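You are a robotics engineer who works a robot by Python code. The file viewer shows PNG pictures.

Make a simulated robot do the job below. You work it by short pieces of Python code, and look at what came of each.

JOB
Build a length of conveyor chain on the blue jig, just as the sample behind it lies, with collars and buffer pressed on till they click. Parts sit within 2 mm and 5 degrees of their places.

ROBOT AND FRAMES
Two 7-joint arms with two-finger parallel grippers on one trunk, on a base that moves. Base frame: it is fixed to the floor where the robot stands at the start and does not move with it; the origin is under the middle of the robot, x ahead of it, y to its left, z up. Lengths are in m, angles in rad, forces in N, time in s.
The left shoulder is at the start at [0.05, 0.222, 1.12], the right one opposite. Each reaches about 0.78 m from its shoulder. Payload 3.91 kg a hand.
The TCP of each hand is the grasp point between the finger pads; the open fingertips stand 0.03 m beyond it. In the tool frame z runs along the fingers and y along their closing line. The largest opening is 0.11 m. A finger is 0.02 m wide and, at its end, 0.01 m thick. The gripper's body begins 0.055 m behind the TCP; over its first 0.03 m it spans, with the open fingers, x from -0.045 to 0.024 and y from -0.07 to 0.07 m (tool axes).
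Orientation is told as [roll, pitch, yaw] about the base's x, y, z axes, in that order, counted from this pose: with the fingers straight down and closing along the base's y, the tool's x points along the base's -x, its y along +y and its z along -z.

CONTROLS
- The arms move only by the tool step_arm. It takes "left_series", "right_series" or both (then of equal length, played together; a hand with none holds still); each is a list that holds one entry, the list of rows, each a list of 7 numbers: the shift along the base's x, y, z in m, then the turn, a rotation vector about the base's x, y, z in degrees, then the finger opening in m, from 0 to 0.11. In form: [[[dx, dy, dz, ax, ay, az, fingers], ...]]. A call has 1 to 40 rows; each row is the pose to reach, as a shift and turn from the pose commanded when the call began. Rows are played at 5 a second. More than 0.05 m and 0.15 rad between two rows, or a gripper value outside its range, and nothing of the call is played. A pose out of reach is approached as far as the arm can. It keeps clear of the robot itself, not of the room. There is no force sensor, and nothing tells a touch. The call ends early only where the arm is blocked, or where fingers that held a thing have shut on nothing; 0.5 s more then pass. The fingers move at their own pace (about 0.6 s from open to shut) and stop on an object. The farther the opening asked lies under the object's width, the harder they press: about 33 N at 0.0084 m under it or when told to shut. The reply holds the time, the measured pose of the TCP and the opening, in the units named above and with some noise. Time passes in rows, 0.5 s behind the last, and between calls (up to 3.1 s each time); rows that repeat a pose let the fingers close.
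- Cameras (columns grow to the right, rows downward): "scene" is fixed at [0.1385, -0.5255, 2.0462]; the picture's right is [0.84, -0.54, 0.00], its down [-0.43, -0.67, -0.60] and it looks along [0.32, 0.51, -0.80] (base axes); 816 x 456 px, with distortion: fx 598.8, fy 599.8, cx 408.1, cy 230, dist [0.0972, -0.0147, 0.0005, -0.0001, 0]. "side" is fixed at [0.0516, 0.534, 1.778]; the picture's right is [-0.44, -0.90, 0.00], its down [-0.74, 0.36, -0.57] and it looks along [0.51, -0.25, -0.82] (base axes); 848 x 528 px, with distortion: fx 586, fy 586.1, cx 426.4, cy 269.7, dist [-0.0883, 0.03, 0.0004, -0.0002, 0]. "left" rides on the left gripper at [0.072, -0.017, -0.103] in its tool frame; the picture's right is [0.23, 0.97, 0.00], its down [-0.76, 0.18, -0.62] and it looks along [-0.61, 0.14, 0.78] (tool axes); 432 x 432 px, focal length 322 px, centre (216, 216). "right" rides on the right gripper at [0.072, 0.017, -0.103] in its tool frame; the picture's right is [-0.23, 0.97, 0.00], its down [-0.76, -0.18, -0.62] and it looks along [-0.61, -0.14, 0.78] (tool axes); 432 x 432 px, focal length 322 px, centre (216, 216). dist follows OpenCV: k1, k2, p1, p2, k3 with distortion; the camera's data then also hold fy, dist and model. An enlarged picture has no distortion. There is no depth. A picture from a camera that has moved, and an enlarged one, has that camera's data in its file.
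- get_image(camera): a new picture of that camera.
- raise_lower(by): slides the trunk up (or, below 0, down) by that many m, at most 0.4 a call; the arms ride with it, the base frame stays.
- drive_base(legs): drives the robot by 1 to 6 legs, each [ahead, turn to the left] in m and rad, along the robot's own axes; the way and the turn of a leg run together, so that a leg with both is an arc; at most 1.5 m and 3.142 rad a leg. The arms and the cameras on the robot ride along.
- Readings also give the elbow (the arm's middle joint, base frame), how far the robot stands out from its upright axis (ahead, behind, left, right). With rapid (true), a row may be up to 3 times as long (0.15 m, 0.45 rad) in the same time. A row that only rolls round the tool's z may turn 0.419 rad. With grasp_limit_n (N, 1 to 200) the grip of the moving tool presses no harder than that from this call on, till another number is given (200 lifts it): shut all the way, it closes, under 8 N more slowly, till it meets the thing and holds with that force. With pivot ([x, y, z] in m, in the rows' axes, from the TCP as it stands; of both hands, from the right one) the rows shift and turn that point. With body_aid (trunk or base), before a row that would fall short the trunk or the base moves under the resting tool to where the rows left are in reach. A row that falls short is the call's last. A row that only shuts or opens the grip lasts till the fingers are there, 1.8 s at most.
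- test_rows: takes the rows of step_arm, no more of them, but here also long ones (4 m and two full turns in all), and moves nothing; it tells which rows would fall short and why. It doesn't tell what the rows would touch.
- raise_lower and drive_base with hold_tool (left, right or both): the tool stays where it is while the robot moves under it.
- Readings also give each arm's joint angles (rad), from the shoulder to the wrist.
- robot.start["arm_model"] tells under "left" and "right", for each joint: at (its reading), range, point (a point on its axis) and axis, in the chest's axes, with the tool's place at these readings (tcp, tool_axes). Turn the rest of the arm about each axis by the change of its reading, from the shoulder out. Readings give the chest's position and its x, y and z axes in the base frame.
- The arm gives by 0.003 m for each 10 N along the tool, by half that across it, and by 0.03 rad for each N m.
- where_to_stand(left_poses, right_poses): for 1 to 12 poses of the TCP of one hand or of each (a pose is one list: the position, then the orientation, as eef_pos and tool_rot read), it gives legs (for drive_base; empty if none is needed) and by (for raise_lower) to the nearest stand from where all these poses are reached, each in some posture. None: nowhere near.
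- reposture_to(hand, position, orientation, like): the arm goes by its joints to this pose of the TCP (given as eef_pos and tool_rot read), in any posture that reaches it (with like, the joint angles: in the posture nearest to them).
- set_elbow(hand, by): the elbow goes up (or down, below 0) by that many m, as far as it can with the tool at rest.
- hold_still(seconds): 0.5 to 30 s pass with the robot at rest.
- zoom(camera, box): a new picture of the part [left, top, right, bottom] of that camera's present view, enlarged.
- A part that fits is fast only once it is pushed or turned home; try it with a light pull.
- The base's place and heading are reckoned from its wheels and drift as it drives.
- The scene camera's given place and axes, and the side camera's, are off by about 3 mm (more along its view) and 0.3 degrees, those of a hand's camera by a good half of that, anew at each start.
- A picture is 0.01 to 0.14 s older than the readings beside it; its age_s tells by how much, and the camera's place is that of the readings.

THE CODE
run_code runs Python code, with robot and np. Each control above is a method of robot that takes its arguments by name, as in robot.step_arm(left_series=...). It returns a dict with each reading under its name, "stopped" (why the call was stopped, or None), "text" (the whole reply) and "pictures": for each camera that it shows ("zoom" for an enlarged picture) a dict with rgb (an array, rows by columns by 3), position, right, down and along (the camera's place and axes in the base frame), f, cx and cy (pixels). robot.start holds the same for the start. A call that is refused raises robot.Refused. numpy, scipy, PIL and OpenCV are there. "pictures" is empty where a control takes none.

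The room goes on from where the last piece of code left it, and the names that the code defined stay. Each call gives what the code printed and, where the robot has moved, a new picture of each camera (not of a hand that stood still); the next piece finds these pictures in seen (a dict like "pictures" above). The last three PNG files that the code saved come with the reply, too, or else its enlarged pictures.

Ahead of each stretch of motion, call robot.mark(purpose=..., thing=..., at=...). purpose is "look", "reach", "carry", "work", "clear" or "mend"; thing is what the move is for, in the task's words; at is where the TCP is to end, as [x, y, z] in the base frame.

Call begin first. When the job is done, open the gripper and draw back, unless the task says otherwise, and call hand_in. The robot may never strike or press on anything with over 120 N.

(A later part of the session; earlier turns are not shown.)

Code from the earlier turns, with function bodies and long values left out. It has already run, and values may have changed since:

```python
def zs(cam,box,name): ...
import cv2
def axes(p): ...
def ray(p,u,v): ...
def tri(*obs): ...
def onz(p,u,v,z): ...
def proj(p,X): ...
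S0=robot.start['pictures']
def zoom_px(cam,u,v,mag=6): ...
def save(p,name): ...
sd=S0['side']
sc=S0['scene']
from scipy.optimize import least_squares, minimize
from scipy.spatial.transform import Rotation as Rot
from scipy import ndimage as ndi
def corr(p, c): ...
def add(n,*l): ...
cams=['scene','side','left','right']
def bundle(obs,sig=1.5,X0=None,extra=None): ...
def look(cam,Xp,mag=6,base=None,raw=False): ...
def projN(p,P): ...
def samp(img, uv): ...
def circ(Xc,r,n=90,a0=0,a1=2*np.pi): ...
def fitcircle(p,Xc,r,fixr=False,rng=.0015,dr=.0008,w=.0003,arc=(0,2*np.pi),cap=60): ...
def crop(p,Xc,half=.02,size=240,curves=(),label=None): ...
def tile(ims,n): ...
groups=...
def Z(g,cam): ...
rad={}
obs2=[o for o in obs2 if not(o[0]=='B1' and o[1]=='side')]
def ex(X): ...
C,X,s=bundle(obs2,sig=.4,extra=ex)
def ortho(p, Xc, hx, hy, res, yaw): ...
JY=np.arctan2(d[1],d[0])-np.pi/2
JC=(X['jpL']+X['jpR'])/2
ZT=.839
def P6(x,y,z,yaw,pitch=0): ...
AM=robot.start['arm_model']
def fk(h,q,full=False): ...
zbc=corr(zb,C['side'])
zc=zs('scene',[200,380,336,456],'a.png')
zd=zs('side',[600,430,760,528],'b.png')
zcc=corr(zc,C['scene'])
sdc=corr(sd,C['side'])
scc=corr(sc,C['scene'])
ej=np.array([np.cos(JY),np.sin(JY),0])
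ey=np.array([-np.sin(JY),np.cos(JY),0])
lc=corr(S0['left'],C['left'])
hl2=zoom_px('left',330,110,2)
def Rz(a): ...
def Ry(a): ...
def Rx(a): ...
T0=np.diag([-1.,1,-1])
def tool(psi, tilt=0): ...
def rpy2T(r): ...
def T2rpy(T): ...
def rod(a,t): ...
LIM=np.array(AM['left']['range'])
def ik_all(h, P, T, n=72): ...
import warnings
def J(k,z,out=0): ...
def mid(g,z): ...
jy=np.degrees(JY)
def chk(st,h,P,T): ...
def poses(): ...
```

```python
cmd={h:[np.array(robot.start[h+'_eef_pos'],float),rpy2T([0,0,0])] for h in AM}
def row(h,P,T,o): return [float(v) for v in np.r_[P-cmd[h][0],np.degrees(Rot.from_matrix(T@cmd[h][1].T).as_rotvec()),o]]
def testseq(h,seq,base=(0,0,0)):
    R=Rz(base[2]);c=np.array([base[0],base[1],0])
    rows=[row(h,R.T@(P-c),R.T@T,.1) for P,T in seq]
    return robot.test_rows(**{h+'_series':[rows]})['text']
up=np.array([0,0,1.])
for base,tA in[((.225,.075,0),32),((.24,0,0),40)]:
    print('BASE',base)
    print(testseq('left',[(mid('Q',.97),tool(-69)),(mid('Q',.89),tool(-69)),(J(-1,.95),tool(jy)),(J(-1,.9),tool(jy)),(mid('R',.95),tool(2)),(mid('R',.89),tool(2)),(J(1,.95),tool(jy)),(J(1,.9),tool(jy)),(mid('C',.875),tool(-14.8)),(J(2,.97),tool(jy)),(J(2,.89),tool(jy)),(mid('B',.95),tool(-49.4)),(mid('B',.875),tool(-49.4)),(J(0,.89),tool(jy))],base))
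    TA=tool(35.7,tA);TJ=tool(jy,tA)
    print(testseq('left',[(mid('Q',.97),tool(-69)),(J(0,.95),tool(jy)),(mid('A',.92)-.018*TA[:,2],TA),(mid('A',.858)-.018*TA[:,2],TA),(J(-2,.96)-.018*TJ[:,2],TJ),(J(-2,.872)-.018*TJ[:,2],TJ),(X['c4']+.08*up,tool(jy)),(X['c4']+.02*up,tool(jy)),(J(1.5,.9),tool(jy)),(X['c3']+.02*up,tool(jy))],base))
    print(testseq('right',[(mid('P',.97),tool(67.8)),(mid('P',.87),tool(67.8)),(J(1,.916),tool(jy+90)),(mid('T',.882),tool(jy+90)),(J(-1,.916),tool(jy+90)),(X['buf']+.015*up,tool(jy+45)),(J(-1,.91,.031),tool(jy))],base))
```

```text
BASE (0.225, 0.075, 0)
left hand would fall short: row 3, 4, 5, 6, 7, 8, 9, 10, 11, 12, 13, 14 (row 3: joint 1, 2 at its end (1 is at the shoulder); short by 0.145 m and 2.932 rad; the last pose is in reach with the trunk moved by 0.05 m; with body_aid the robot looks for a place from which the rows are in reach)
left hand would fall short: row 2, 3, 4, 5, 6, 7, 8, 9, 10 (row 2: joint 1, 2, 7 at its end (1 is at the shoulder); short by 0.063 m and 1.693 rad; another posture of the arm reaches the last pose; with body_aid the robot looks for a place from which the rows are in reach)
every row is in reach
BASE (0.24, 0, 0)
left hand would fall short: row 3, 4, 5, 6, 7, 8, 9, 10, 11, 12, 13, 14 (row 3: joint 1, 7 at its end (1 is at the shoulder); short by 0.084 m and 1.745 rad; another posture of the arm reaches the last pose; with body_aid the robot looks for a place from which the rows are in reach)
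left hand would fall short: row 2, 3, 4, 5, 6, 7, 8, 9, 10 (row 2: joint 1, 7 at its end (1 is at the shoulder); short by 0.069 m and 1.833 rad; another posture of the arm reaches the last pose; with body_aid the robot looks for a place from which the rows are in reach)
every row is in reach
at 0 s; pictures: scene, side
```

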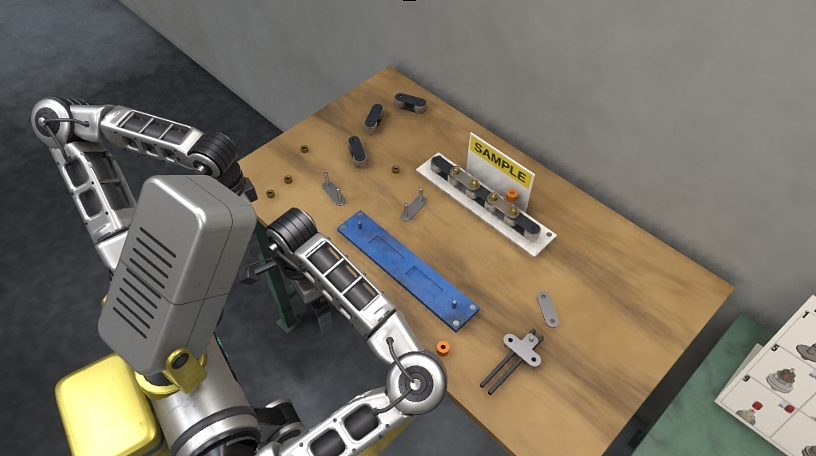

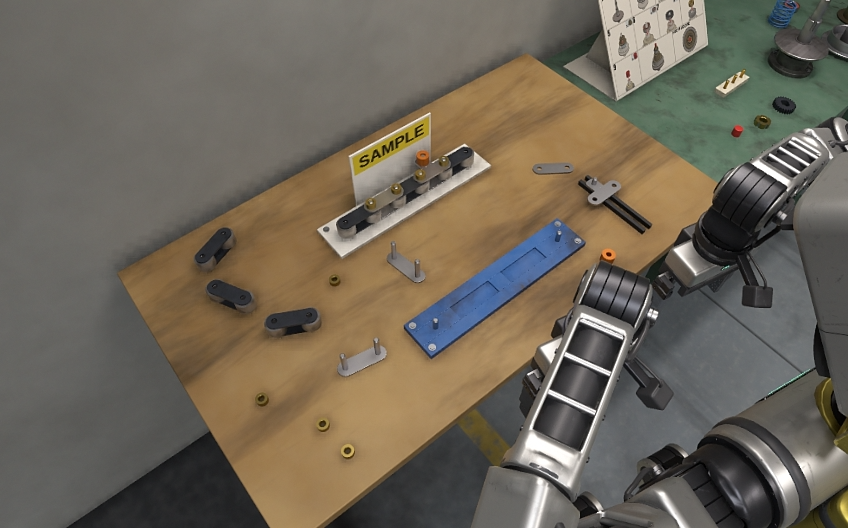

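```python
def unwrap(rows):
    prev=np.zeros(3)
    for r in rows:
        v=np.array(r[3:6]);n=np.linalg.norm(v)
        if n>1e-6:
            w=v*(n-360)/n
            if np.linalg.norm(w-prev)<np.linalg.norm(v-prev): v=w
        r[3:6]=[float(a) for a in v];prev=v
    return rows
def testseq(h,seq,base=(0,0,0),other=None):
    R=Rz(base[2]);c=np.array([base[0],base[1],0])
    rows=unwrap([row(h,R.T@(P-c),R.T@T,.1) for P,T in seq])
    kw={h+'_series':[rows]}
    if other is not None:
        o='right' if h=='left' else 'left';kw[o+'_series']=[[row(o,R.T@(other[0]-c),R.T@other[1],.05)]*len(rows)]
    return robot.test_rows(**kw)['text']
oth=(mid('P',1.0),tool(67.8))
for base,tA in[((.225,.075,0),32),((.24,0,0),40)]:
    print('BASE',base)
    print(testseq('left',[(mid('Q',.97),tool(-69)),(mid('Q',.89),tool(-69)),(J(-1,.95),tool(jy)),(J(-1,.9),tool(jy)),(mid('R',.95),tool(2)),(mid('R',.89),tool(2)),(J(1,.95),tool(jy)),(J(1,.9),tool(jy)),(mid('C',.875),tool(-14.8)),(J(2,.97),tool(jy)),(J(2,.89),tool(jy)),(mid('B',.95),tool(-49.4)),(mid('B',.875),tool(-49.4)),(J(0,.89),tool(jy))],base,oth))
    TA=tool(35.7,tA);TJ=tool(jy,tA)
    print(testseq('left',[(mid('Q',.97),tool(-69)),(J(0,.95),tool(jy)),(mid('A',.92)-.018*TA[:,2],TA),(mid('A',.858)-.018*TA[:,2],TA),(J(-2,.96)-.018*TJ[:,2],TJ),(J(-2,.872)-.018*TJ[:,2],TJ),(X['c4']+.08*up,tool(jy)),(X['c4']+.02*up,tool(jy)),(J(1.5,.9),tool(jy)),(X['c3']+.02*up,tool(jy))],base,oth))
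```

```text
BASE (0.225, 0.075, 0)
left hand would fall short: row 3, 4, 5, 13, 14 (row 3: joint 1, 2 at its end (1 is at the shoulder); short by 0.145 m and 0.873 rad; the last pose is in reach with the trunk moved by 0.05 m; with body_aid the robot looks for a place from which the rows are in reach)
left hand would fall short: row 2, 3, 4, 5, 6, 7, 8, 9 (row 2: joint 1, 2 at its end (1 is at the shoulder); short by 0.044 m and 0.332 rad; another posture of the arm reaches the last pose; with body_aid the robot looks for a place from which the rows are in reach)
BASE (0.24, 0, 0)
left hand would fall short: row 3, 4, 12, 13, 14 (row 3: joint 1, 2 at its end (1 is at the shoulder); short by 0.023 m and 0.122 rad; another posture of the arm reaches the last pose; with body_aid the robot looks for a place from which the rows are in reach)
left hand would fall short: row 3, 4, 5, 6, 7, 8, 9 (row 3: joint 1 at its end (1 is at the shoulder); short by 0.007 m and 0.017 rad; another posture of the arm reaches the last pose; with body_aid the robot looks for a place from which the rows are in reach)
at 0 s; pictures: scene, side
```

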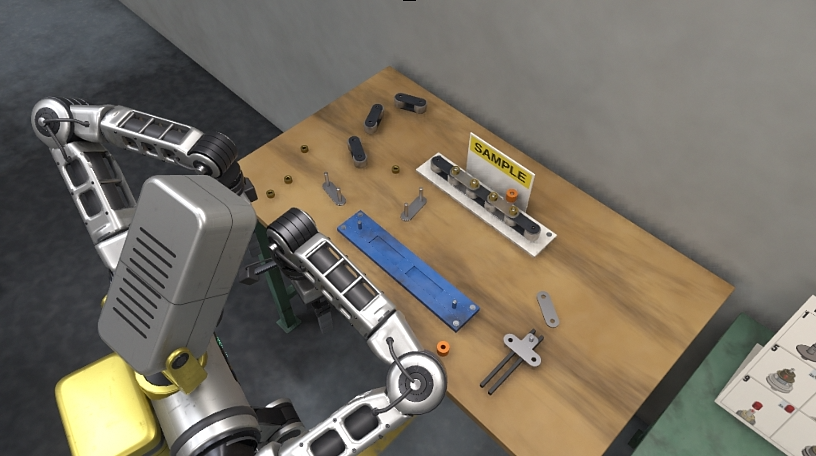

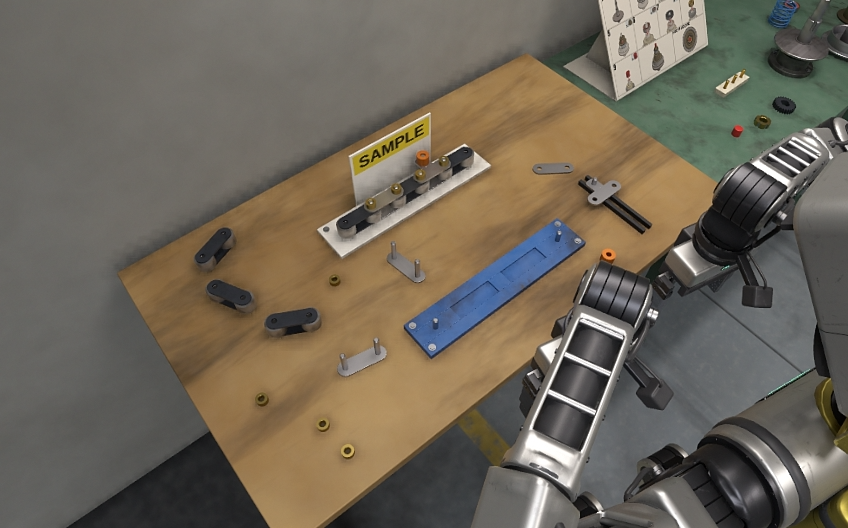

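```python
Pt=mid('R',.995);Tt=tool(2.2)
o=[s for s in ik_all('left',Pt-[0,0,1.121],Tt,180) if s[1][5]>0 and s[1][0]>1]
b=max(o,key=lambda s:s[0]);print(b)
robot.mark(purpose='reach',thing='first pin plate',at=[float(v) for v in mid('R',.892)])
r=robot.reposture_to(hand='left',position=[float(v) for v in Pt],orientation=[float(v) for v in T2rpy(Tt)],like=[float(v) for v in b[1]])
print(r['text'],Pt,T2rpy(Tt))
cmd['left']=[Pt.copy(),Tt.copy()]
```

```text
(np.float64(0.469420995136832), array([ 1.9881,  0.9424, -2.0667,  1.1378, -1.2892,  1.5377,  0.1687]), array([0.2268, 0.4526, 0.068 ]))
time_s: 4.7
left_eef_pos: [0.5151, 0.4349, 0.9942]
left_tool_rot: [0.003, -0.001, -3.104]
left_opening: 0.1099
left_joint angles: [1.957, 0.951, -2.005, 1.131, -1.318, 1.562, 0.169]
left_elbow: [0.2249, 0.454, 1.181]
right_eef_pos: [0.2792, 0.0257, 1.1183]
right_tool_rot: [0.0, -0.003, 0.0]
right_opening: 0.1096
right_joint angles: [1.862, 0.124, -1.183, 1.843, -1.161, 1.88, -1.3]
right_elbow: [0.3309, -0.2421, 1.2112]
trunk travel left (down, up): [-0.362, 0.12]
robot x, y, heading: [0.0045, 0.0021, -0.0]
stands out: [0.615, 0.293, 0.52, 0.302]
chest position: [0.001, 0.0006, 1.1209]
chest axes: [[1.0, 0.0, 0.0], [0.0, 1.0, 0.0001], [0.0, -0.0001, 1.0]] [0.5149 0.4342 0.995 ] [ 0.      0.     -3.1032]
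at 5 s; pictures: scene, left, side
```

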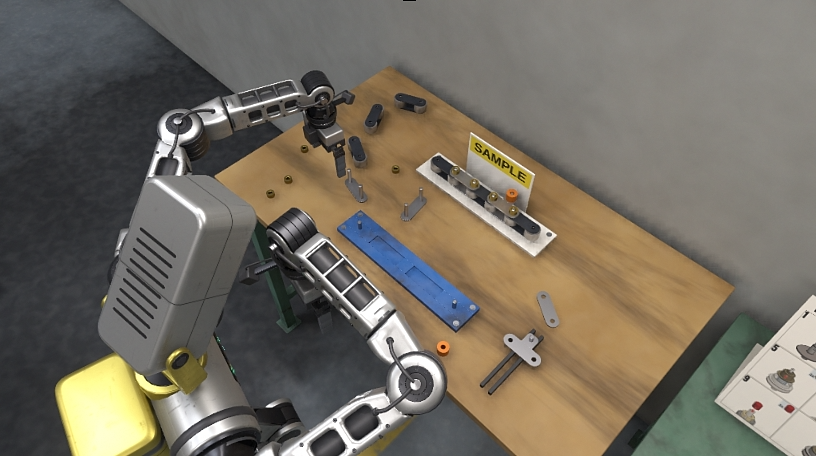

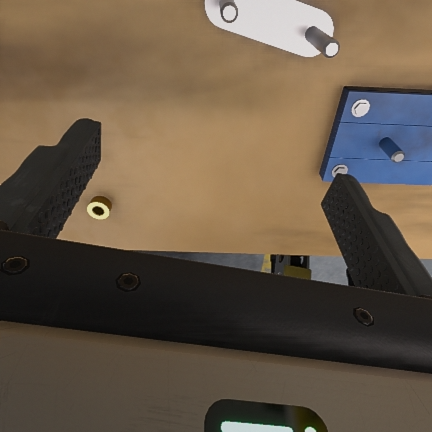

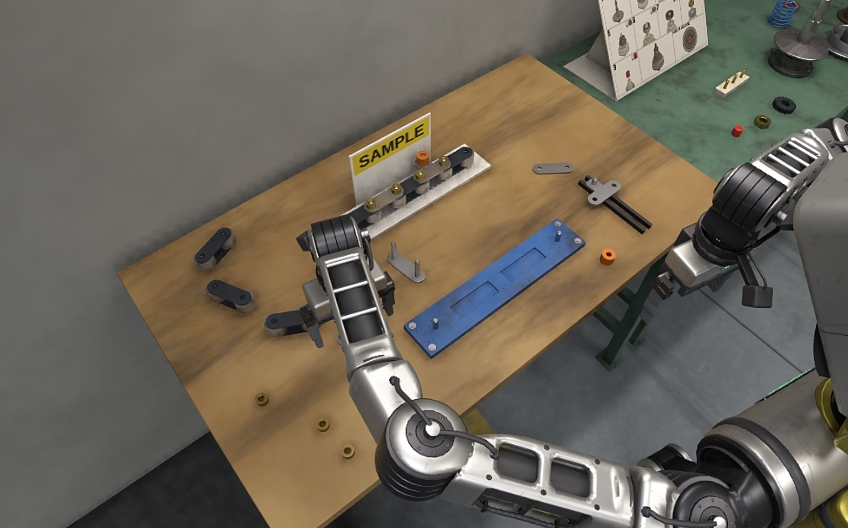

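```python
S1=dict(seen)
print({k:v for k,v in seen['left'].items() if k!='rgb'})
lc=corr(seen['left'],C['left'])
Xold=dict(X)
X['R1']=onz(lc,229,13,.892);X['R2']=onz(lc,332,49,.892);print(X['R1'],X['R2'])
ims=[]
for g in['R','C','B','A','Q','c1','c2','c3']:
    ns=groups[g];pr=look('scene',np.mean([X[n] for n in ns],0)-[0,0,.015],raw=True);p=corr(pr,C['scene'])
    ims.append(crop(p,np.mean([X[n] for n in ns],0),.06,300,[circ(X[n],rad[n],24) for n in ns],g))
save(tile(ims,4),'a.png')
pa=look('scene',[.515,.434,1.0]);pb=look('side',[.515,.434,1.0])
save(np.hstack([crop(pa,[.515,.434,1.0],.09,700),crop(pb,[.515,.434,1.0],.09,700)]),'b.png')
f1=zoom_px('left',70,170,3);f2=zoom_px('left',360,220,3)
save(cv2.resize(np.hstack([f1['rgb'],f2['rgb']]),None,fx=2,fy=2,interpolation=cv2.INTER_CUBIC),'c.png')
```

```text
{'position': array([0.5859, 0.4552, 1.0983]), 'right': array([ 0.2638, -0.9646,  0.0035]), 'down': array([-0.7536, -0.2039,  0.6249]), 'along': array([-0.602 , -0.1675, -0.7807]), 'f': 322.1, 'cx': 216.0, 'cy': 216.0, 'age_s': 0.047}
[0.5671 0.4419 0.892 ] [0.5658 0.3788 0.892 ]
at 5 s; pictures: a.png, b.png, c.png
```

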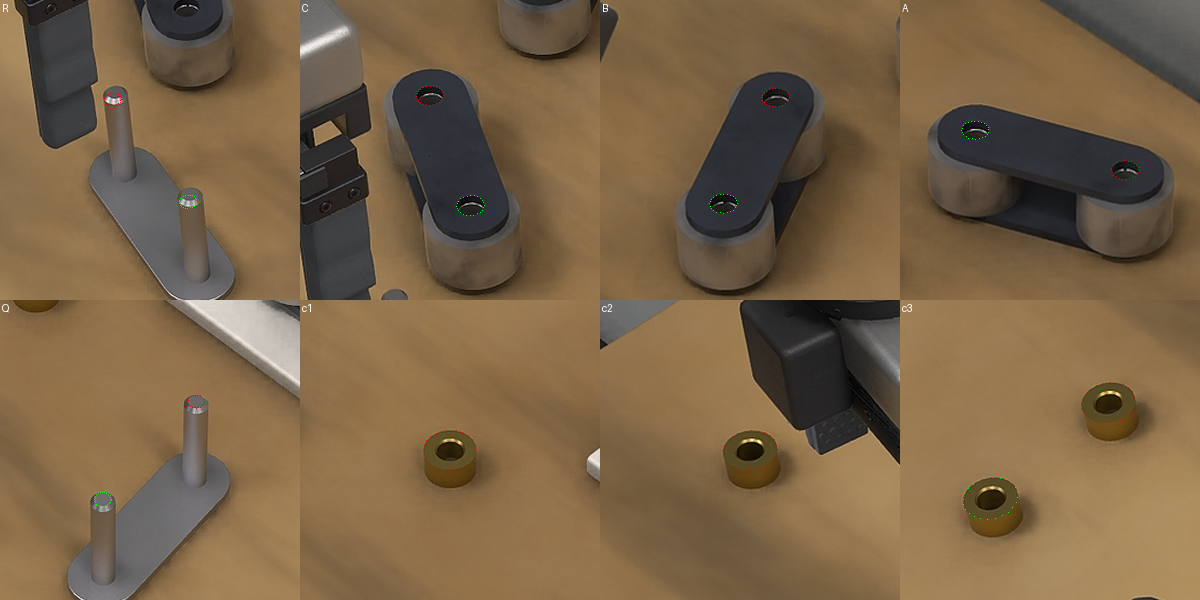

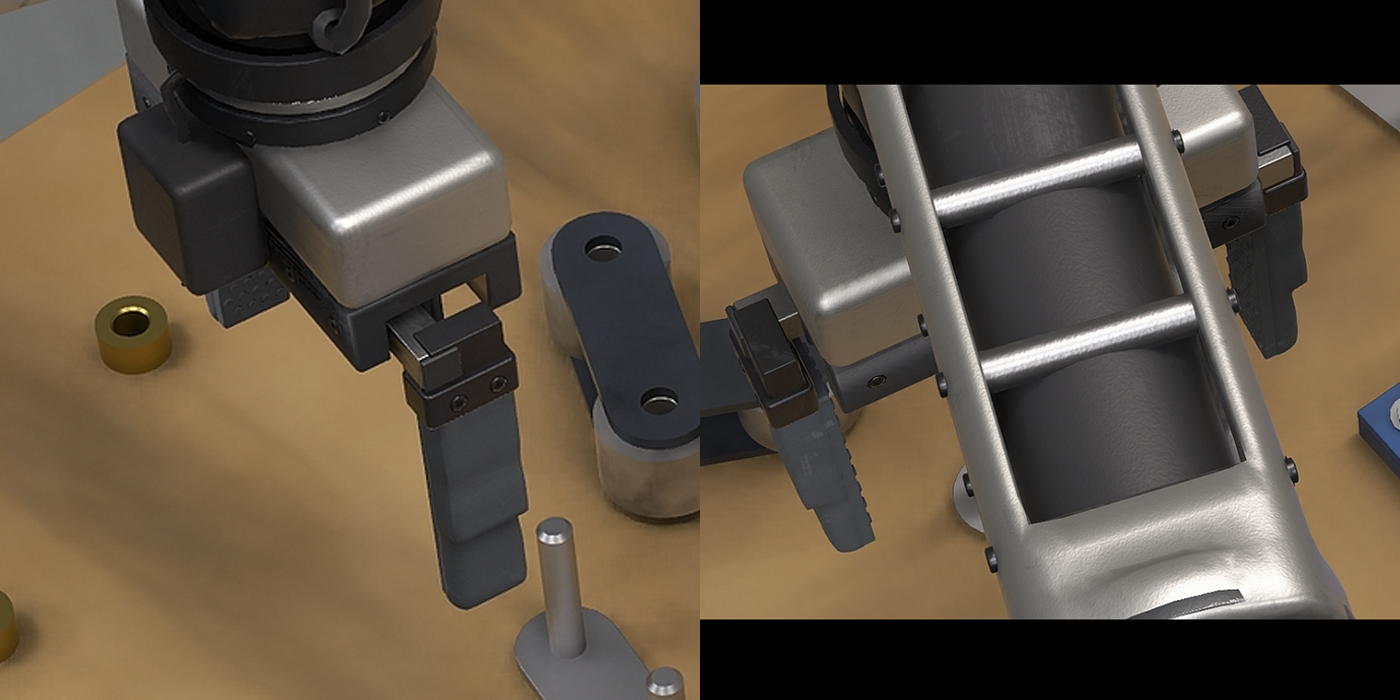

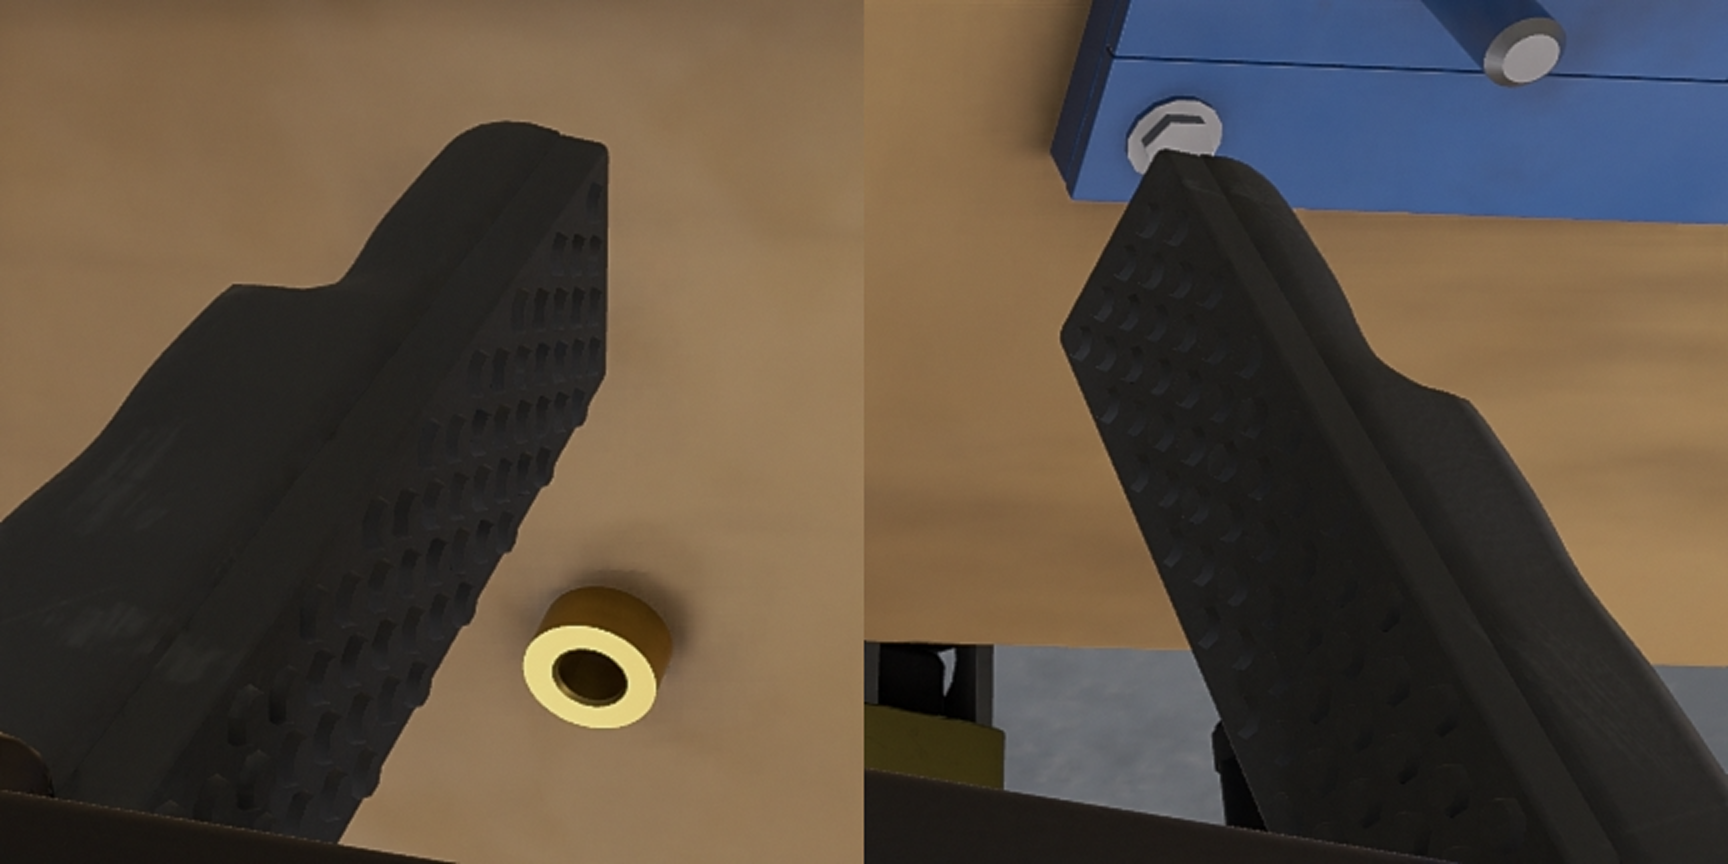

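```python
q0=np.array(AM['left']['at']);q1=np.array(r['left_joint angles'])
lo=[]
for t in np.linspace(0,1,21):
    P,T=fk('left',q0+(q1-q0)*t);lo.append(min((P+T@[0,s*.065,.03])[2] for s in(1,-1))+1.121)
print('lowest fingertip on a straight joint path',min(lo))
Rd=r
def meas(cam,n,Xp,rr,base=None,rng=.002,fixr=False,mag=None,arc=(0,2*np.pi),dr=.0002,w=None,ims=None,cfun=None):
    cf=cfun or (lambda p:corr(p,C[cam]))
    b=cf(base if base is not None else S0[cam])
    d=np.linalg.norm(np.array(Xp)-b['position'])
    if mag is None: mag=6 if cam in('scene','side') else float(np.clip(432/(2*(rr+rng+.006)/d*322*1.3),1,6))
    pr=zoom_px(cam,*proj(b,Xp),mag);p=cf(pr)
    c,r_,q=fitcircle(p,Xp,rr,fixr=fixr,rng=rng,dr=dr,arc=arc,w=w or .0003)
    if ims is not None: ims.append(crop(p,c,max(.008,rr*1.5),200,[circ(c,r_,30)],n+' '+cam))
    return dict(n=n,cam=cam,pr=pr,p=p,uv=projN(p,c),c=c,r=r_,q=q)
ims=[];M1=[]
for n in['jpL','bFL','c4','R1','R2']: M1.append(meas('left',n,X[n],rad[n],S1['left'],ims=ims,fixr=True))
for n in['R1','R2']: M1.append(meas('scene',n,X[n],rad[n],ims=ims,fixr=True))
for m in M1: print(m['n'],m['cam'],m['c'],(m['c']-X[m['n']])*1000,m['q'])
save(tile(ims,7),'a.png')
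def camtool(p,rd,h):
    T=rpy2T(rd[h+'_tool_rot']);return T.T@(p['position']-rd[h+'_eef_pos']),axes(p)@T
print(camtool(S0['left'],robot.start,'left'),camtool(S1['left'],Rd,'left'),camtool(S0['right'],robot.start,'right'),sep='\n')
def intool(p,h):
    s=1 if h=='left' else -1;q=dict(p)
    q['position']=np.array([.0718,-.0168*s,-.1033]);q['along']=np.array([-.607,.1415*s,.782]);q['right']=np.array([.227*s,.9739,0]);q['down']=np.cross(q['along'],q['right']);return q
for p,u,v in[(f1,608,143),(f1,605,377),(f2,1161-864,148),(f2,1059-864,338)]:
    print(onz(intool(p,'left'),u/2,v/2,.03),onz(corr(intool(p,'left'),C['left']),u/2,v/2,.03))
```

```text
lowest fingertip on a straight joint path 0.9241209417736909
jpL left [0.51   0.2908 0.879 ] [-2.5029  0.0029  0.    ] 4.662225321094471
bFL left [0.5302 0.3237 0.8544] [-2.8814 -3.0464  0.    ] 14.38254634676219
c4 left [0.3714 0.515  0.8499] [-2.565  -2.9281  0.    ] 13.763046079026738
R1 left [0.567  0.4416 0.892 ] [-0.1299 -0.3212  0.    ] 15.840555498316498
R2 left [0.5655 0.3787 0.892 ] [-0.3322 -0.0956  0.    ] 17.313294338224196
R1 scene [0.5678 0.4419 0.892 ] [0.7023 0.01   0.    ] 6.092214060030127
R2 scene [0.5664 0.379  0.892 ] [0.5774 0.1933 0.    ] 5.731794313757277
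(array([ 0.0722, -0.0185, -0.1043]), array([[ 0.2271,  0.9739,  0.0013],
       [-0.7618,  0.1785, -0.6228],
       [-0.6068,  0.1404,  0.7824]]))
(array([ 0.0714, -0.0173, -0.1042]), array([[ 0.2274,  0.9738, -0.0008],
       [-0.7614,  0.1773, -0.6236],
       [-0.6071,  0.1424,  0.7817]]))
(array([ 0.0739,  0.0174, -0.1036]), array([[-0.2266,  0.974 ,  0.0009],
       [-0.7627, -0.1769, -0.6221],
       [-0.6057, -0.1417,  0.7829]]))
[ 0.0075 -0.0523  0.03  ] [ 0.0087 -0.0531  0.03  ]
[-0.0119 -0.0524  0.03  ] [-0.0108 -0.0531  0.03  ]
[0.0073 0.0579 0.03  ] [0.0085 0.0581 0.03  ]
[-0.012   0.0579  0.03  ] [-0.011   0.0581  0.03  ]
at 5 s; pictures: a.png
```

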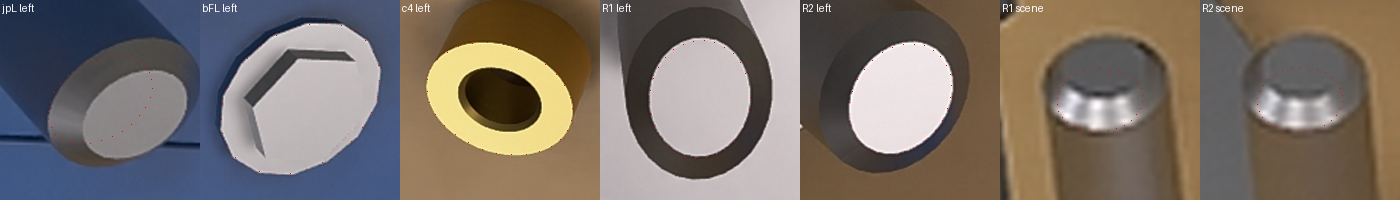

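```python
ims=[];M1=[m for m in M1 if m['cam']=='left' and m['n']!='jpL']
M1.append(meas('left','jpL',X['jpL']+[-.003,-.003,0],rad['jpL'],S1['left'],ims=ims,fixr=True))
for n in['R1','R2']: M1.append(meas('scene',n,X[n]+[.0027,.003,0],rad[n],ims=ims,fixr=True,rng=.001))
g1=zoom_px('right',70,220,3);g2=zoom_px('right',360,165,3)
save(tile(ims,3),'a.png');save(cv2.resize(np.hstack([g1['rgb'],g2['rgb']]),None,fx=2,fy=2,interpolation=cv2.INTER_CUBIC),'b.png')
obs3=[(n if n not in('R1','R2') else n+'old',c,p,u,v,0) for n,c,p,u,v in obs2]+[(m['n'],m['cam'],m['pr'],*m['uv'],1) for m in M1]
FC=[('left',f1,608/2,143/2,(.01,-.055,.03)),('left',f1,605/2,377/2,(-.01,-.055,.03)),('left',f2,297/2,148/2,(.01,.055,.03)),('left',f2,195/2,338/2,(-.01,.055,.03))]
def bundle2(obs):
    names=sorted(set(o[0] for o in obs));views=sorted(set((o[1],o[5]) for o in obs if o[1] in('left','right')))
    X0=np.array([tri(*[(corr(o[2],C[o[1]]),o[3],o[4]) for o in obs if o[0]==n])[0] for n in names]);k0=24+6*len(views)
    def res(v):
        Cc={c:v[6*i:6*i+6] for i,c in enumerate(cams)};V={w:v[24+6*i:30+6*i] for i,w in enumerate(views)};Xx=dict(zip(names,v[k0:].reshape(-1,3)));r=[]
        for n,c,p,u,w,k in obs: r+=list((proj(corr(p,Cc[c]+V.get((c,k),0)),Xx[n])-[u,w])/(.4 if c in('scene','side') else .8))
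        for c,p,u,w,P in FC: r+=list((proj(corr(intool(p,c),Cc[c]),P)-[u,w])/2.5)
        for c in cams:
            k=1 if c in('scene','side') else .6
            r+=list(Cc[c][:3]/(k*np.array([.003,.003,.005])))+list(Cc[c][3:]/(k*np.radians(.3)))
        for w in views: r+=list(V[w][:3]/.0004)+list(V[w][3:]/.001)
        r+=[(Xx[a][2]-Xx[b][2])/.0001 for a,b in [('c1','c2'),('c1','c3'),('c1','c4'),('jpL','jpR'),('bNL','bNR'),('bFL','bFR'),('bNL','bFL'),('s0','s5'),('Q1','R1'),('Q2','R2'),('A1','C1'),('A2','C2'),('s1','s4')]]
        return np.array(r)
    s=least_squares(res,np.r_[np.concatenate([C[c] for c in cams]),np.zeros(6*len(views)),X0.ravel()],x_scale=1e-3)
    print('views',s.x[24:k0].reshape(-1,6)*1000,'max res',np.abs(s.fun).max())
    return {c:s.x[6*i:6*i+6] for i,c in enumerate(cams)},dict(zip(names,s.x[k0:].reshape(-1,3))),s
C,X,s=bundle2(obs3)
for c in cams: print(c,C[c][:3]*1000,np.degrees(C[c][3:]))
for n in['jpL','jpR','R1','R2','c4','P1','A1','bFL']: print(n,X[n])
print(np.linalg.norm(X['jpL']-X['jpR'])/5)
for c,p,u,v,P in FC: print(onz(corr(intool(p,c),C[c]),u,v,.03))
```

```text
views [[ 0.2424 -0.0778 -0.016  -0.2023 -0.7452  0.0257]
 [ 0.192  -0.0208 -0.1467 -0.0076 -0.0961  0.0598]
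 [ 0.0226 -0.02    0.0141 -0.074  -0.0568 -0.0056]] max res 1.2907433728155273
scene [ 0.0964  3.4602 -0.4829] [0.3817 0.2132 0.1092]
side [ 2.2549 -0.494   2.4557] [ 0.0363  0.0359 -0.1065]
left [-2.3233 -1.975  -1.8316] [-0.0965 -0.12    0.0743]
right [ 0.457  -0.4056  0.7922] [-0.0419 -0.0321 -0.0032]
jpL [0.5107 0.2898 0.878 ]
jpR [ 0.5805 -0.0175  0.878 ]
R1 [0.5678 0.4438 0.8911]
R2 [0.5664 0.3808 0.8911]
c4 [0.372  0.5166 0.8488]
P1 [ 0.7728 -0.1003  0.842 ]
A1 [0.8779 0.5791 0.8699]
bFL [0.5313 0.3257 0.8534]
0.0630275415028901
[ 0.0097 -0.055   0.03  ]
[-0.0096 -0.055   0.03  ]
[0.0098 0.0553 0.03  ]
[-0.0095  0.0553  0.03  ]
at 5 s; pictures: a.png, b.png
```

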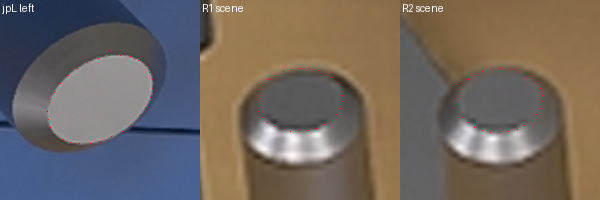

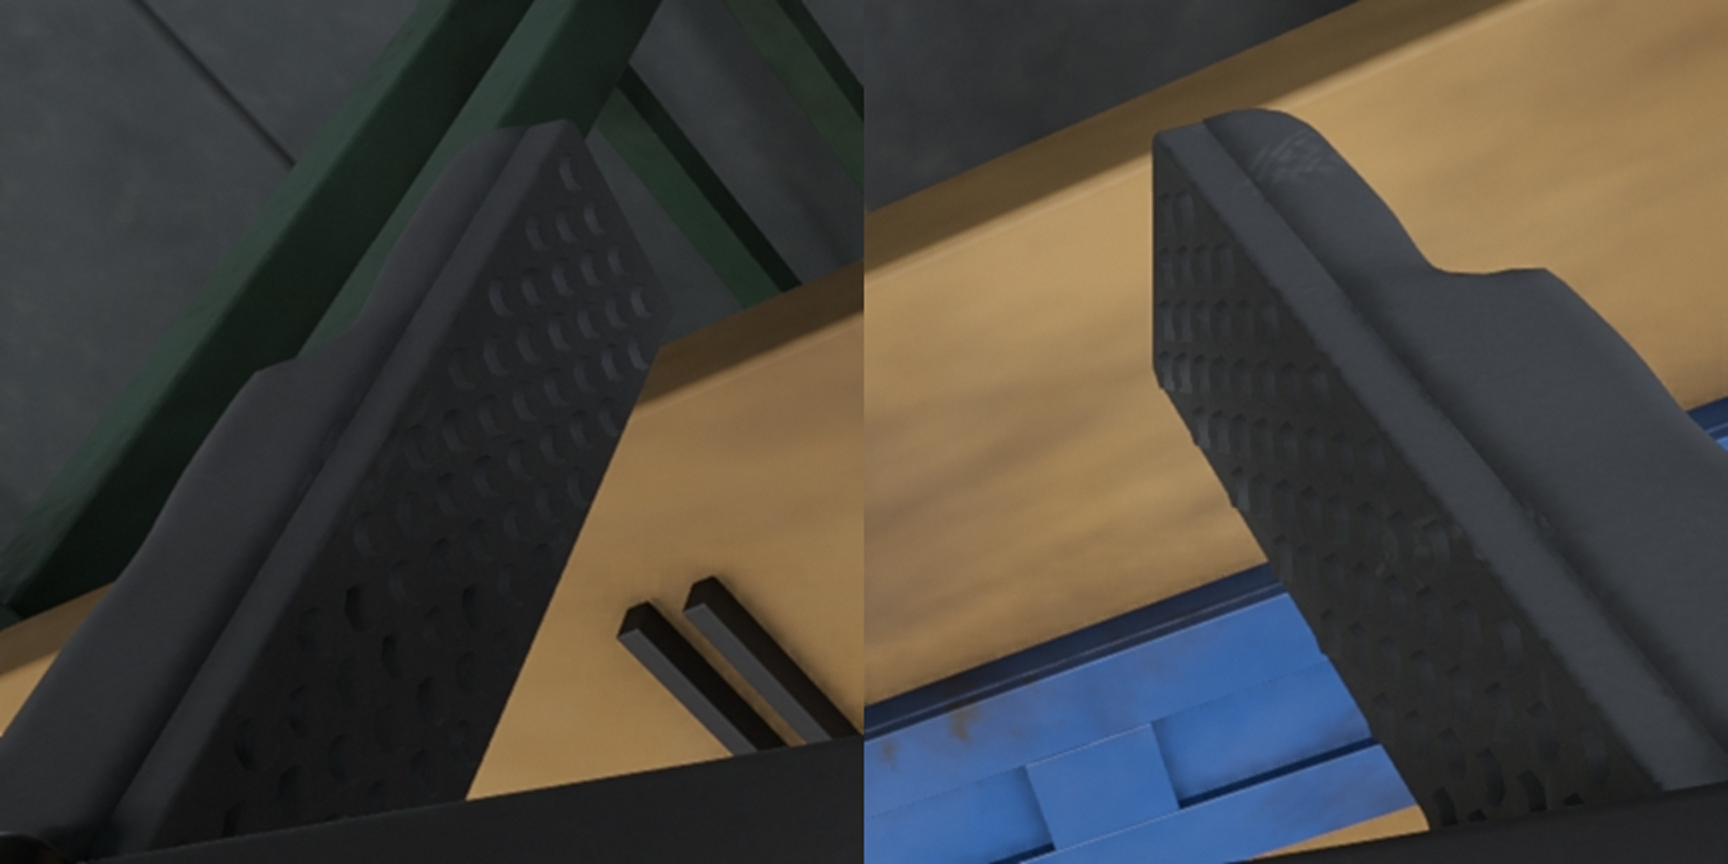

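```python
FC+=[('right',g1,569/2,117/2,(.01,-.055,.03)),('right',g1,674/2,308/2,(-.01,-.055,.03)),('right',g2,(1153-864)/2,133/2,(.01,.055,.03)),('right',g2,(1153-864)/2,367/2,(-.01,.055,.03))]
C,X,s=bundle2(obs3)
for c in cams: print(c,C[c][:3]*1000,np.degrees(C[c][3:]))
for c,p,u,v,P in FC[4:]: print(onz(corr(intool(p,c),C[c]),u,v,.03))
d=X['jpL']-X['jpR'];JY=np.arctan2(d[1],d[0])-np.pi/2;jy=np.degrees(JY);JC=(X['jpL']+X['jpR'])/2;PIT=np.linalg.norm(d)/5
ej=np.array([np.cos(JY),np.sin(JY),0]);ey=np.array([-np.sin(JY),np.cos(JY),0])
def J(k,z,out=0): return np.r_[(JC+ey*k*PIT+ej*out)[:2],z]
ZT=np.mean([X['P1'][2]-.004,X['A1'][2]-.032,X['c4'][2]-.011,X['buf'][2]-.02,X['R1'][2]-.053]);print('ZT',ZT,jy,JC,PIT)
def ang(g):
    d=X[g+'1']-X[g+'2'];return np.degrees(np.arctan2(d[1],d[0]))
def tcp_from_cam(p,h):
    n=intool(p,h);T=axes(p).T@axes(n);return p['position']-T@n['position'],T
opn={'left':.11,'right':.11}
def path(h,wps,wmax=.12):
    # wps: (P,T,opening,speed per row,corner radius)
    Ps=[cmd[h][0]]+[np.array(w[0],float) for w in wps];Ts=[cmd[h][1]]+[w[1] for w in wps];Os=[opn[h]]+[w[2] for w in wps]
    rv=unwrap([row(h,P,T,o) for P,T,o in zip(Ps,Ts,Os)]);V=np.array(rv);pts=[];spd=[];a=V[0]
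    for i in range(1,len(V)):
        rad_=wps[i-1][4] if len(wps[i-1])>4 and i<len(V)-1 else 0
        if rad_>0:
            f0=min(rad_/max(np.linalg.norm(V[i,:3]-a[:3]),1e-9),.9);f1_=min(rad_/max(np.linalg.norm(V[i+1,:3]-V[i,:3]),1e-9),.5 if i<len(V)-2 else .9)
            b=V[i]+(a-V[i])*f0;c=V[i]+(V[i+1]-V[i])*f1_
        else: b=c=V[i]
        for t in np.linspace(0,1,60,endpoint=False): pts.append(a+(b-a)*t);spd.append(wps[i-1][3])
        if rad_>0:
            for t in np.linspace(0,1,60,endpoint=False): pts.append((1-t)**2*b+2*t*(1-t)*V[i]+t*t*c);spd.append(wps[i-1][3]*(1-t)+wps[i][3]*t)
        a=c
    pts.append(V[-1]);pts=np.array(pts);D=np.diff(pts,axis=0)
    cost=np.r_[0,np.cumsum(np.maximum(np.linalg.norm(D[:,:3],axis=1)/np.array(spd),np.radians(np.linalg.norm(D[:,3:6],axis=1))/wmax)+1e-9)]
    return pts,cost
def rows_of(pts,cost,N):
    tt=np.linspace(0,N,400);ramp=min(1.5,N/2);v=np.minimum(1,np.minimum(tt,N-tt)/ramp);s=np.r_[0,np.cumsum((v[1:]+v[:-1])/2)];s=s/s[-1]*cost[-1]
    sk=np.interp(np.arange(1,N+1),tt,s)
    return [[float(np.interp(k,cost,pts[:,j])) for j in range(7)] for k in sk]
def go(test=True,extra=None,hold=0,**W):
    global Rd
    pc={h:path(h,w) for h,w in W.items()};N=int(max(np.ceil(c[-1]+1.5) for p,c in pc.values()))
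    kw={h+'_series':[rows_of(*pc[h],N)] for h in W}
    for k in kw: kw[k][0]+=[kw[k][0][-1]]*hold
    assert N+hold<=40,N
    if test:
        t=robot.test_rows(**kw)['text']
        if 'every row is in reach' not in t: raise Exception(t)
    Rd=robot.step_arm(**kw,**(extra or {}))
    for h,w in W.items():
        cmd[h]=[np.array(w[-1][0],float),w[-1][1]];opn[h]=w[-1][2]
        print(h,'rows',N,'t',Rd['time_s'],'stopped',Rd['stopped'],'read-cmd mm',np.round((Rd[h+'_eef_pos']-cmd[h][0])*1000,1),'deg',np.round(np.degrees(Rot.from_matrix(rpy2T(Rd[h+'_tool_rot'])@cmd[h][1].T).as_rotvec()),2),'open',Rd[h+'_opening'],'q',np.round(Rd[h+'_joint angles'],2),'chest',Rd['chest position'])
    if Rd['stopped']: raise Exception(Rd['text'])
    return Rd
def grip(h,o,**kw):
    global Rd
    Rd=robot.step_arm(**{h+'_series':[[[0,0,0,0,0,0,o]]]},**kw);opn[h]=o
    print(h,'grip',o,'->',Rd[h+'_opening'],Rd['stopped'],'t',Rd['time_s']);return Rd
def mark(p,t,at): robot.mark(purpose=p,thing=t,at=[float(v) for v in at])
def camerr(h,p=None):
    p=p or robot.get_image(camera=h)['pictures'][h];P,T=tcp_from_cam(p,h)
    print(h,'cam-derived - cmd mm',np.round((P-cmd[h][0])*1000,2),'deg',np.round(np.degrees(Rot.from_matrix(T@cmd[h][1].T).as_rotvec()),2));return p
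camerr('left')
G=mid('R',ZT+.053);TG=tool(ang('R')-90)
mark('reach','first pin plate',G)
go(left=[(G+.055*up,TG,.094,.03,.02),(G,TG,.09,.016)])
print(Rd['pictures'].keys())
camerr('left')
grip('left',.062)
camerr('left');
```

```text
views [[ 0.2436 -0.0572  0.0125 -0.1457 -0.7232  0.0326]
 [ 0.1881 -0.0074 -0.1797 -0.0068 -0.1306  0.0861]
 [-0.0024 -0.0682  0.0071 -0.2274  0.0045  0.0024]] max res 1.8683249620133437
scene [ 0.3042  3.2517 -0.1783] [0.3826 0.2217 0.1249]
side [ 2.3654 -0.5009  2.6195] [ 0.0326  0.0473 -0.092 ]
left [-2.3359 -2.0027 -1.8536] [-0.0822 -0.1256  0.0848]
right [0.7395 0.1211 1.1317] [-0.0582 -0.0287 -0.0479]
[ 0.0095 -0.0552  0.03  ]
[-0.0094 -0.055   0.03  ]
[0.0095 0.0551 0.03  ]
[-0.0092  0.0551  0.03  ]
ZT 0.8381272760879128 12.815605636544158 [0.5457 0.1362 0.8781] 0.06301184674316321
left cam-derived - cmd mm [-0.2   1.06  0.15] deg [-0.22  0.06 -0.02]
left rows 8 t 6.5 stopped None read-cmd mm [-0.4 -0.5 -1.3] deg [0.12 0.23 0.08] open 0.091 q [ 1.66  0.73 -1.97  0.83 -1.29  1.37  0.03] chest [0.001, 0.0006, 1.1209]
dict_keys([])
left cam-derived - cmd mm [ 0.25 -1.13 -0.72] deg [0.09 0.18 0.06]
left grip 0.062 -> 0.0724 None t 7.1
left cam-derived - cmd mm [ 0.22 -1.01 -0.47] deg [0.1  0.15 0.06]
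at 7 s; pictures: scene, left, side
```

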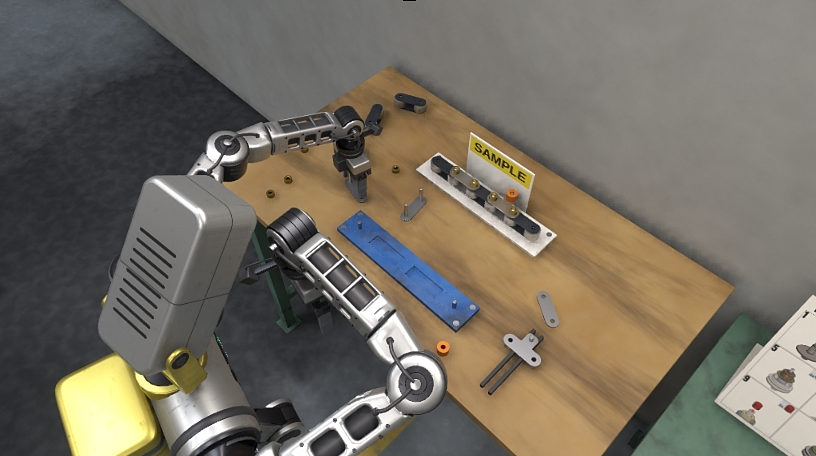

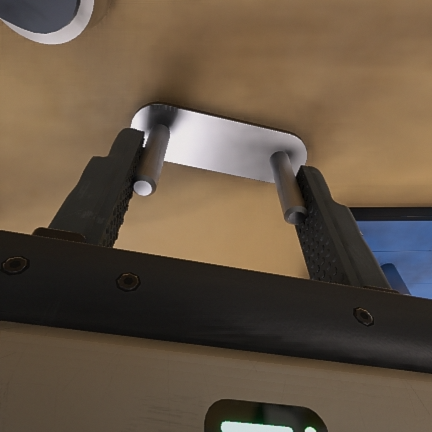

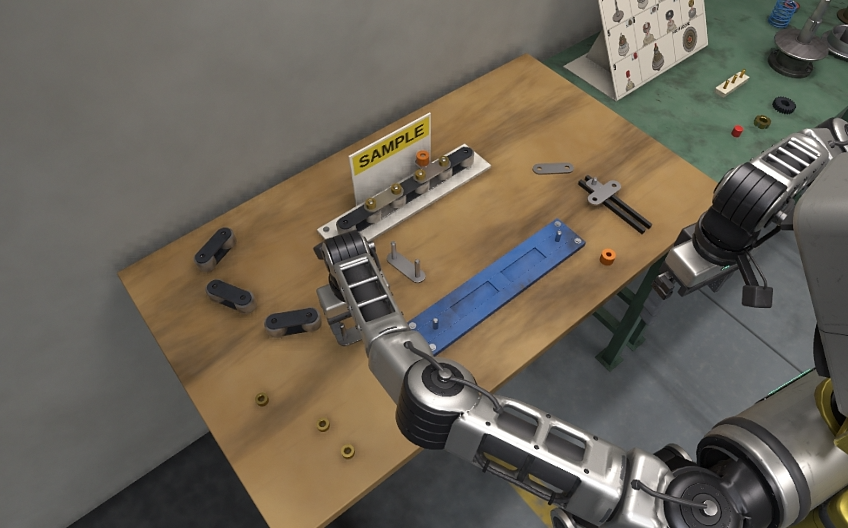

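```python
def stadium(L,r,z,n=40):
    a=np.linspace(0,np.pi,n);s=np.linspace(-L/2,L/2,n)[1:-1]
    P=np.vstack([np.c_[r+0*s,s],np.c_[r*np.cos(a),L/2+r*np.sin(a)],np.c_[-r+0*s,-s],np.c_[-r*np.cos(a),-L/2-r*np.sin(a)]]);return np.c_[P,np.full(len(P),z)]
def seg(a,b,n=30): return np.linspace(np.array(a,float),np.array(b,float),n)
def posed(curves,v):
    R=Rz(v[3])@Ry(v[5])@Rx(v[4]);return [c@R.T+v[:3] for c in curves]
def edge_score(img,p,cs,w):
    tot=0
    for c in cs:
        uv=projN(p,c);t=np.gradient(uv,axis=0);t/=np.linalg.norm(t,axis=1,keepdims=True)+1e-12;n=np.c_[-t[:,1],t[:,0]]
        ok=(uv[:,0]>0)&(uv[:,1]>0)&(uv[:,0]<img.shape[1])&(uv[:,1]<img.shape[0])
        d=np.linalg.norm(samp(img,uv+w*n)-samp(img,uv-w*n),axis=1)*ok
        tot+=np.sum(np.sqrt(d+2))
    return tot
def fitmodel(views,v0,free,scales=(.0008,.0004,.0002),grid=0):
    # views: list of (picture, curves in part frame); v: x,y,z,yaw,rx,ry (deg)
    v=np.array(v0,float);unit=np.array([1,1,1,1500,1500,3000.])[free]
    for k,sc_ in enumerate(scales):
        pre=[]
        for p,cs in views:
            w=max(sc_*p['f']/np.linalg.norm(v[:3]-p['position']),.7);pre.append((ndi.gaussian_filter(p['rgb'].astype(float),(.7*w,.7*w,0)),w))
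        def f(x):
            u=v.copy();u[free]+=x*unit
            return -sum(edge_score(im,p,posed(cs,u),w) for (p,cs),(im,w) in zip(views,pre))
        x0=np.zeros(len(free))
        if k==0 and grid:
            g=np.arange(-grid,grid+1e-9,sc_);x0=min((np.r_[a,b,np.zeros(len(free)-2)] for a in g for b in g),key=f)
        s=minimize(f,x0,method='Nelder-Mead',options=dict(xatol=1e-5,fatol=1e-2,initial_simplex=np.vstack([x0,x0+np.eye(len(free))*sc_])))
        v[free]+=s.x*unit
    return v
def show(views,v,name,half=.06,size=600):
    save(np.hstack([crop(p,v[:3],half,size,posed(cs,v)) for p,cs in views]),name)
def injig(v): return dict(out=round(float((v[:3]-JC)@ej*1000),2),along=round(float((v[:3]-JC)@ey*1000),2),z=round(float(v[2]-ZT)*1000,2),**({} if len(v)<4 else dict(yaw=round(float((v[3]-jy+90)%180-90),2),tilt=np.round(v[4:],2))))
HP=.0315
TJ=tool(jy);H=J(1,G[2]+.014+.006)
mark('carry','first pin plate',J(1,G[2]+.010))
go(left=[(G+.065*up,TG,.062,.025,.04),(H+.04*up,TJ,.062,.04,.035),(H,TJ,.062,.018)])
camerr('left');
```

```text
left rows 11 t 9.8 stopped None read-cmd mm [-0.3  1.  -0.4] deg [-0.11 -0.03 -0.06] open 0.0724 q [ 1.8   0.56 -2.02  1.35 -1.3   1.31  0.93] chest [0.0011, 0.0006, 1.1211]
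left cam-derived - cmd mm [-0.79  0.88  0.53] deg [-0.01  0.13 -0.06]
at 10 s; pictures: scene, left, side
```

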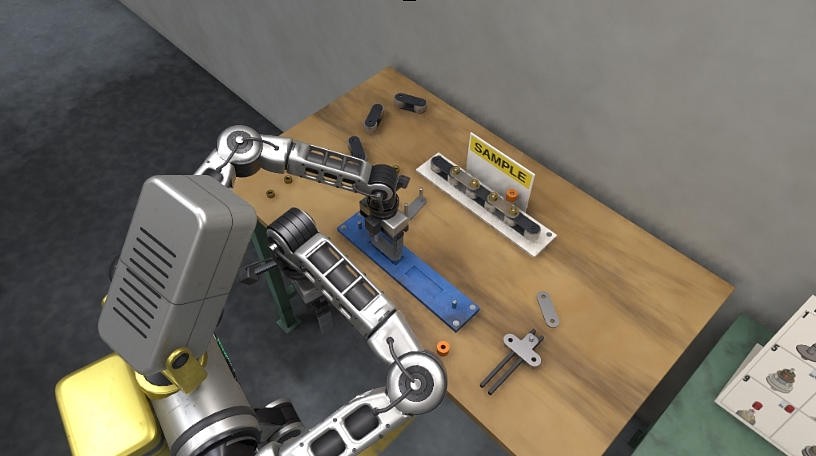

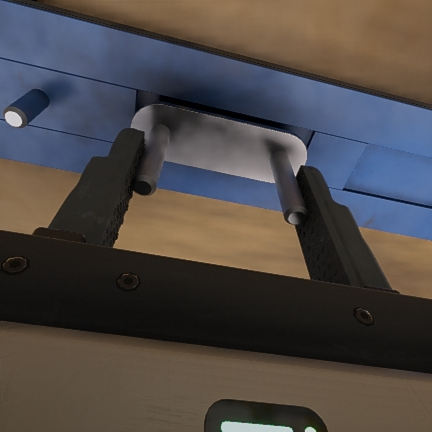

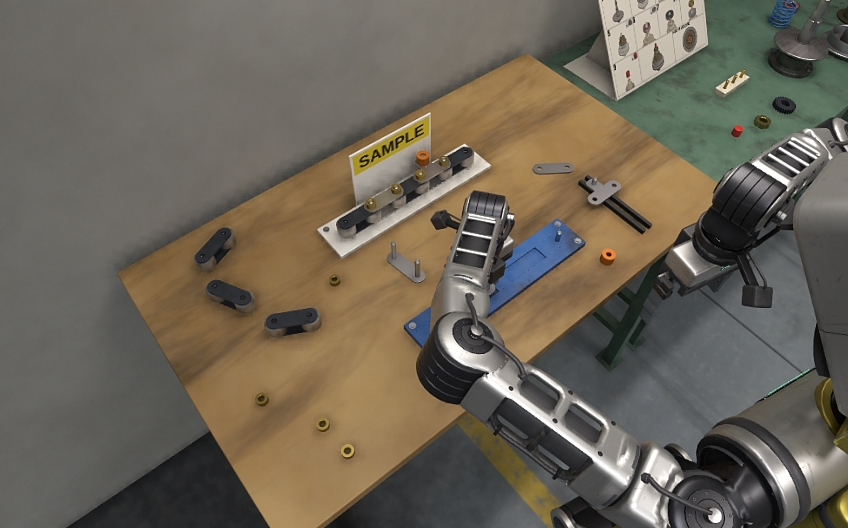

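```python
def rect(hx,hy,z,y0=0,n=40): return [seg((hx,y0-hy,z),(hx,y0+hy,z),n),seg((-hx,y0-hy,z),(-hx,y0+hy,z),n),seg((-hx,y0+hy,z),(hx,y0+hy,z),n//2),seg((-hx,y0-hy,z),(hx,y0-hy,z),n//2)]
JIG=[seg((s*.0158,-.2,0),(s*.0158,.2,0),200) for s in(1,-1)]+[seg((-.0158,k*.063+s*.0473,0),(.0158,k*.063+s*.0473,0),30) for s in(1,-1) for k in(1,-1)]+[circ([0,s*.1575,.026],.0034,40) for s in(1,-1)]
POCK=rect(.0158,.0473,0,.063)+rect(.0158,.0473,0,-.063)
vj=fitmodel([(Z(g,c),POCK) for g in('pk0','pk1') for c in('scene','side')],np.r_[J(0,ZT+.014),jy,0,0],[0,1,2,3],scales=(.0004,.0002));print('jig in map',injig(vj))
ph=corr(zoom_px('left',190,150,1.15),C['left']);ps=look('scene',J(1,ZT+.03))
vh=fitmodel([(ph,JIG)],vj,[0,1,2,3]);print('jig in hand cam',injig(vh))
PINPL=[stadium(.063,.015,0)]+[circ([0,s*HP,.049],.0034,40) for s in(1,-1)]
views=[(ph,PINPL),(ps,[stadium(.063,.015,0)[60:135],stadium(.063,.015,-.004)[78:150]])]
v=fitmodel(views,np.r_[J(1,ZT+.024),jy,0,0],[0,1,2,3],grid=.0016);print(injig(v))
v=fitmodel(views,v,[0,1,2,3,4,5],scales=(.0004,.0002));print(injig(v))
show(views,v,'a.png',size=800);show([(ph,JIG)],vh,'b.png',half=.2,size=1000)
```

```text
jig in map {'out': -0.14, 'along': -0.03, 'z': 13.77, 'yaw': -0.02, 'tilt': array([0., 0.])}
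jig in hand cam {'out': 0.23, 'along': -0.2, 'z': 14.24, 'yaw': -0.03, 'tilt': array([0., 0.])}
{'out': 0.24, 'along': 63.84, 'z': 24.51, 'yaw': -0.17, 'tilt': array([0., 0.])}
{'out': 0.3, 'along': 63.78, 'z': 24.42, 'yaw': -0.15, 'tilt': array([-0.13, -0.47])}
at 10 s; pictures: a.png, b.png
```

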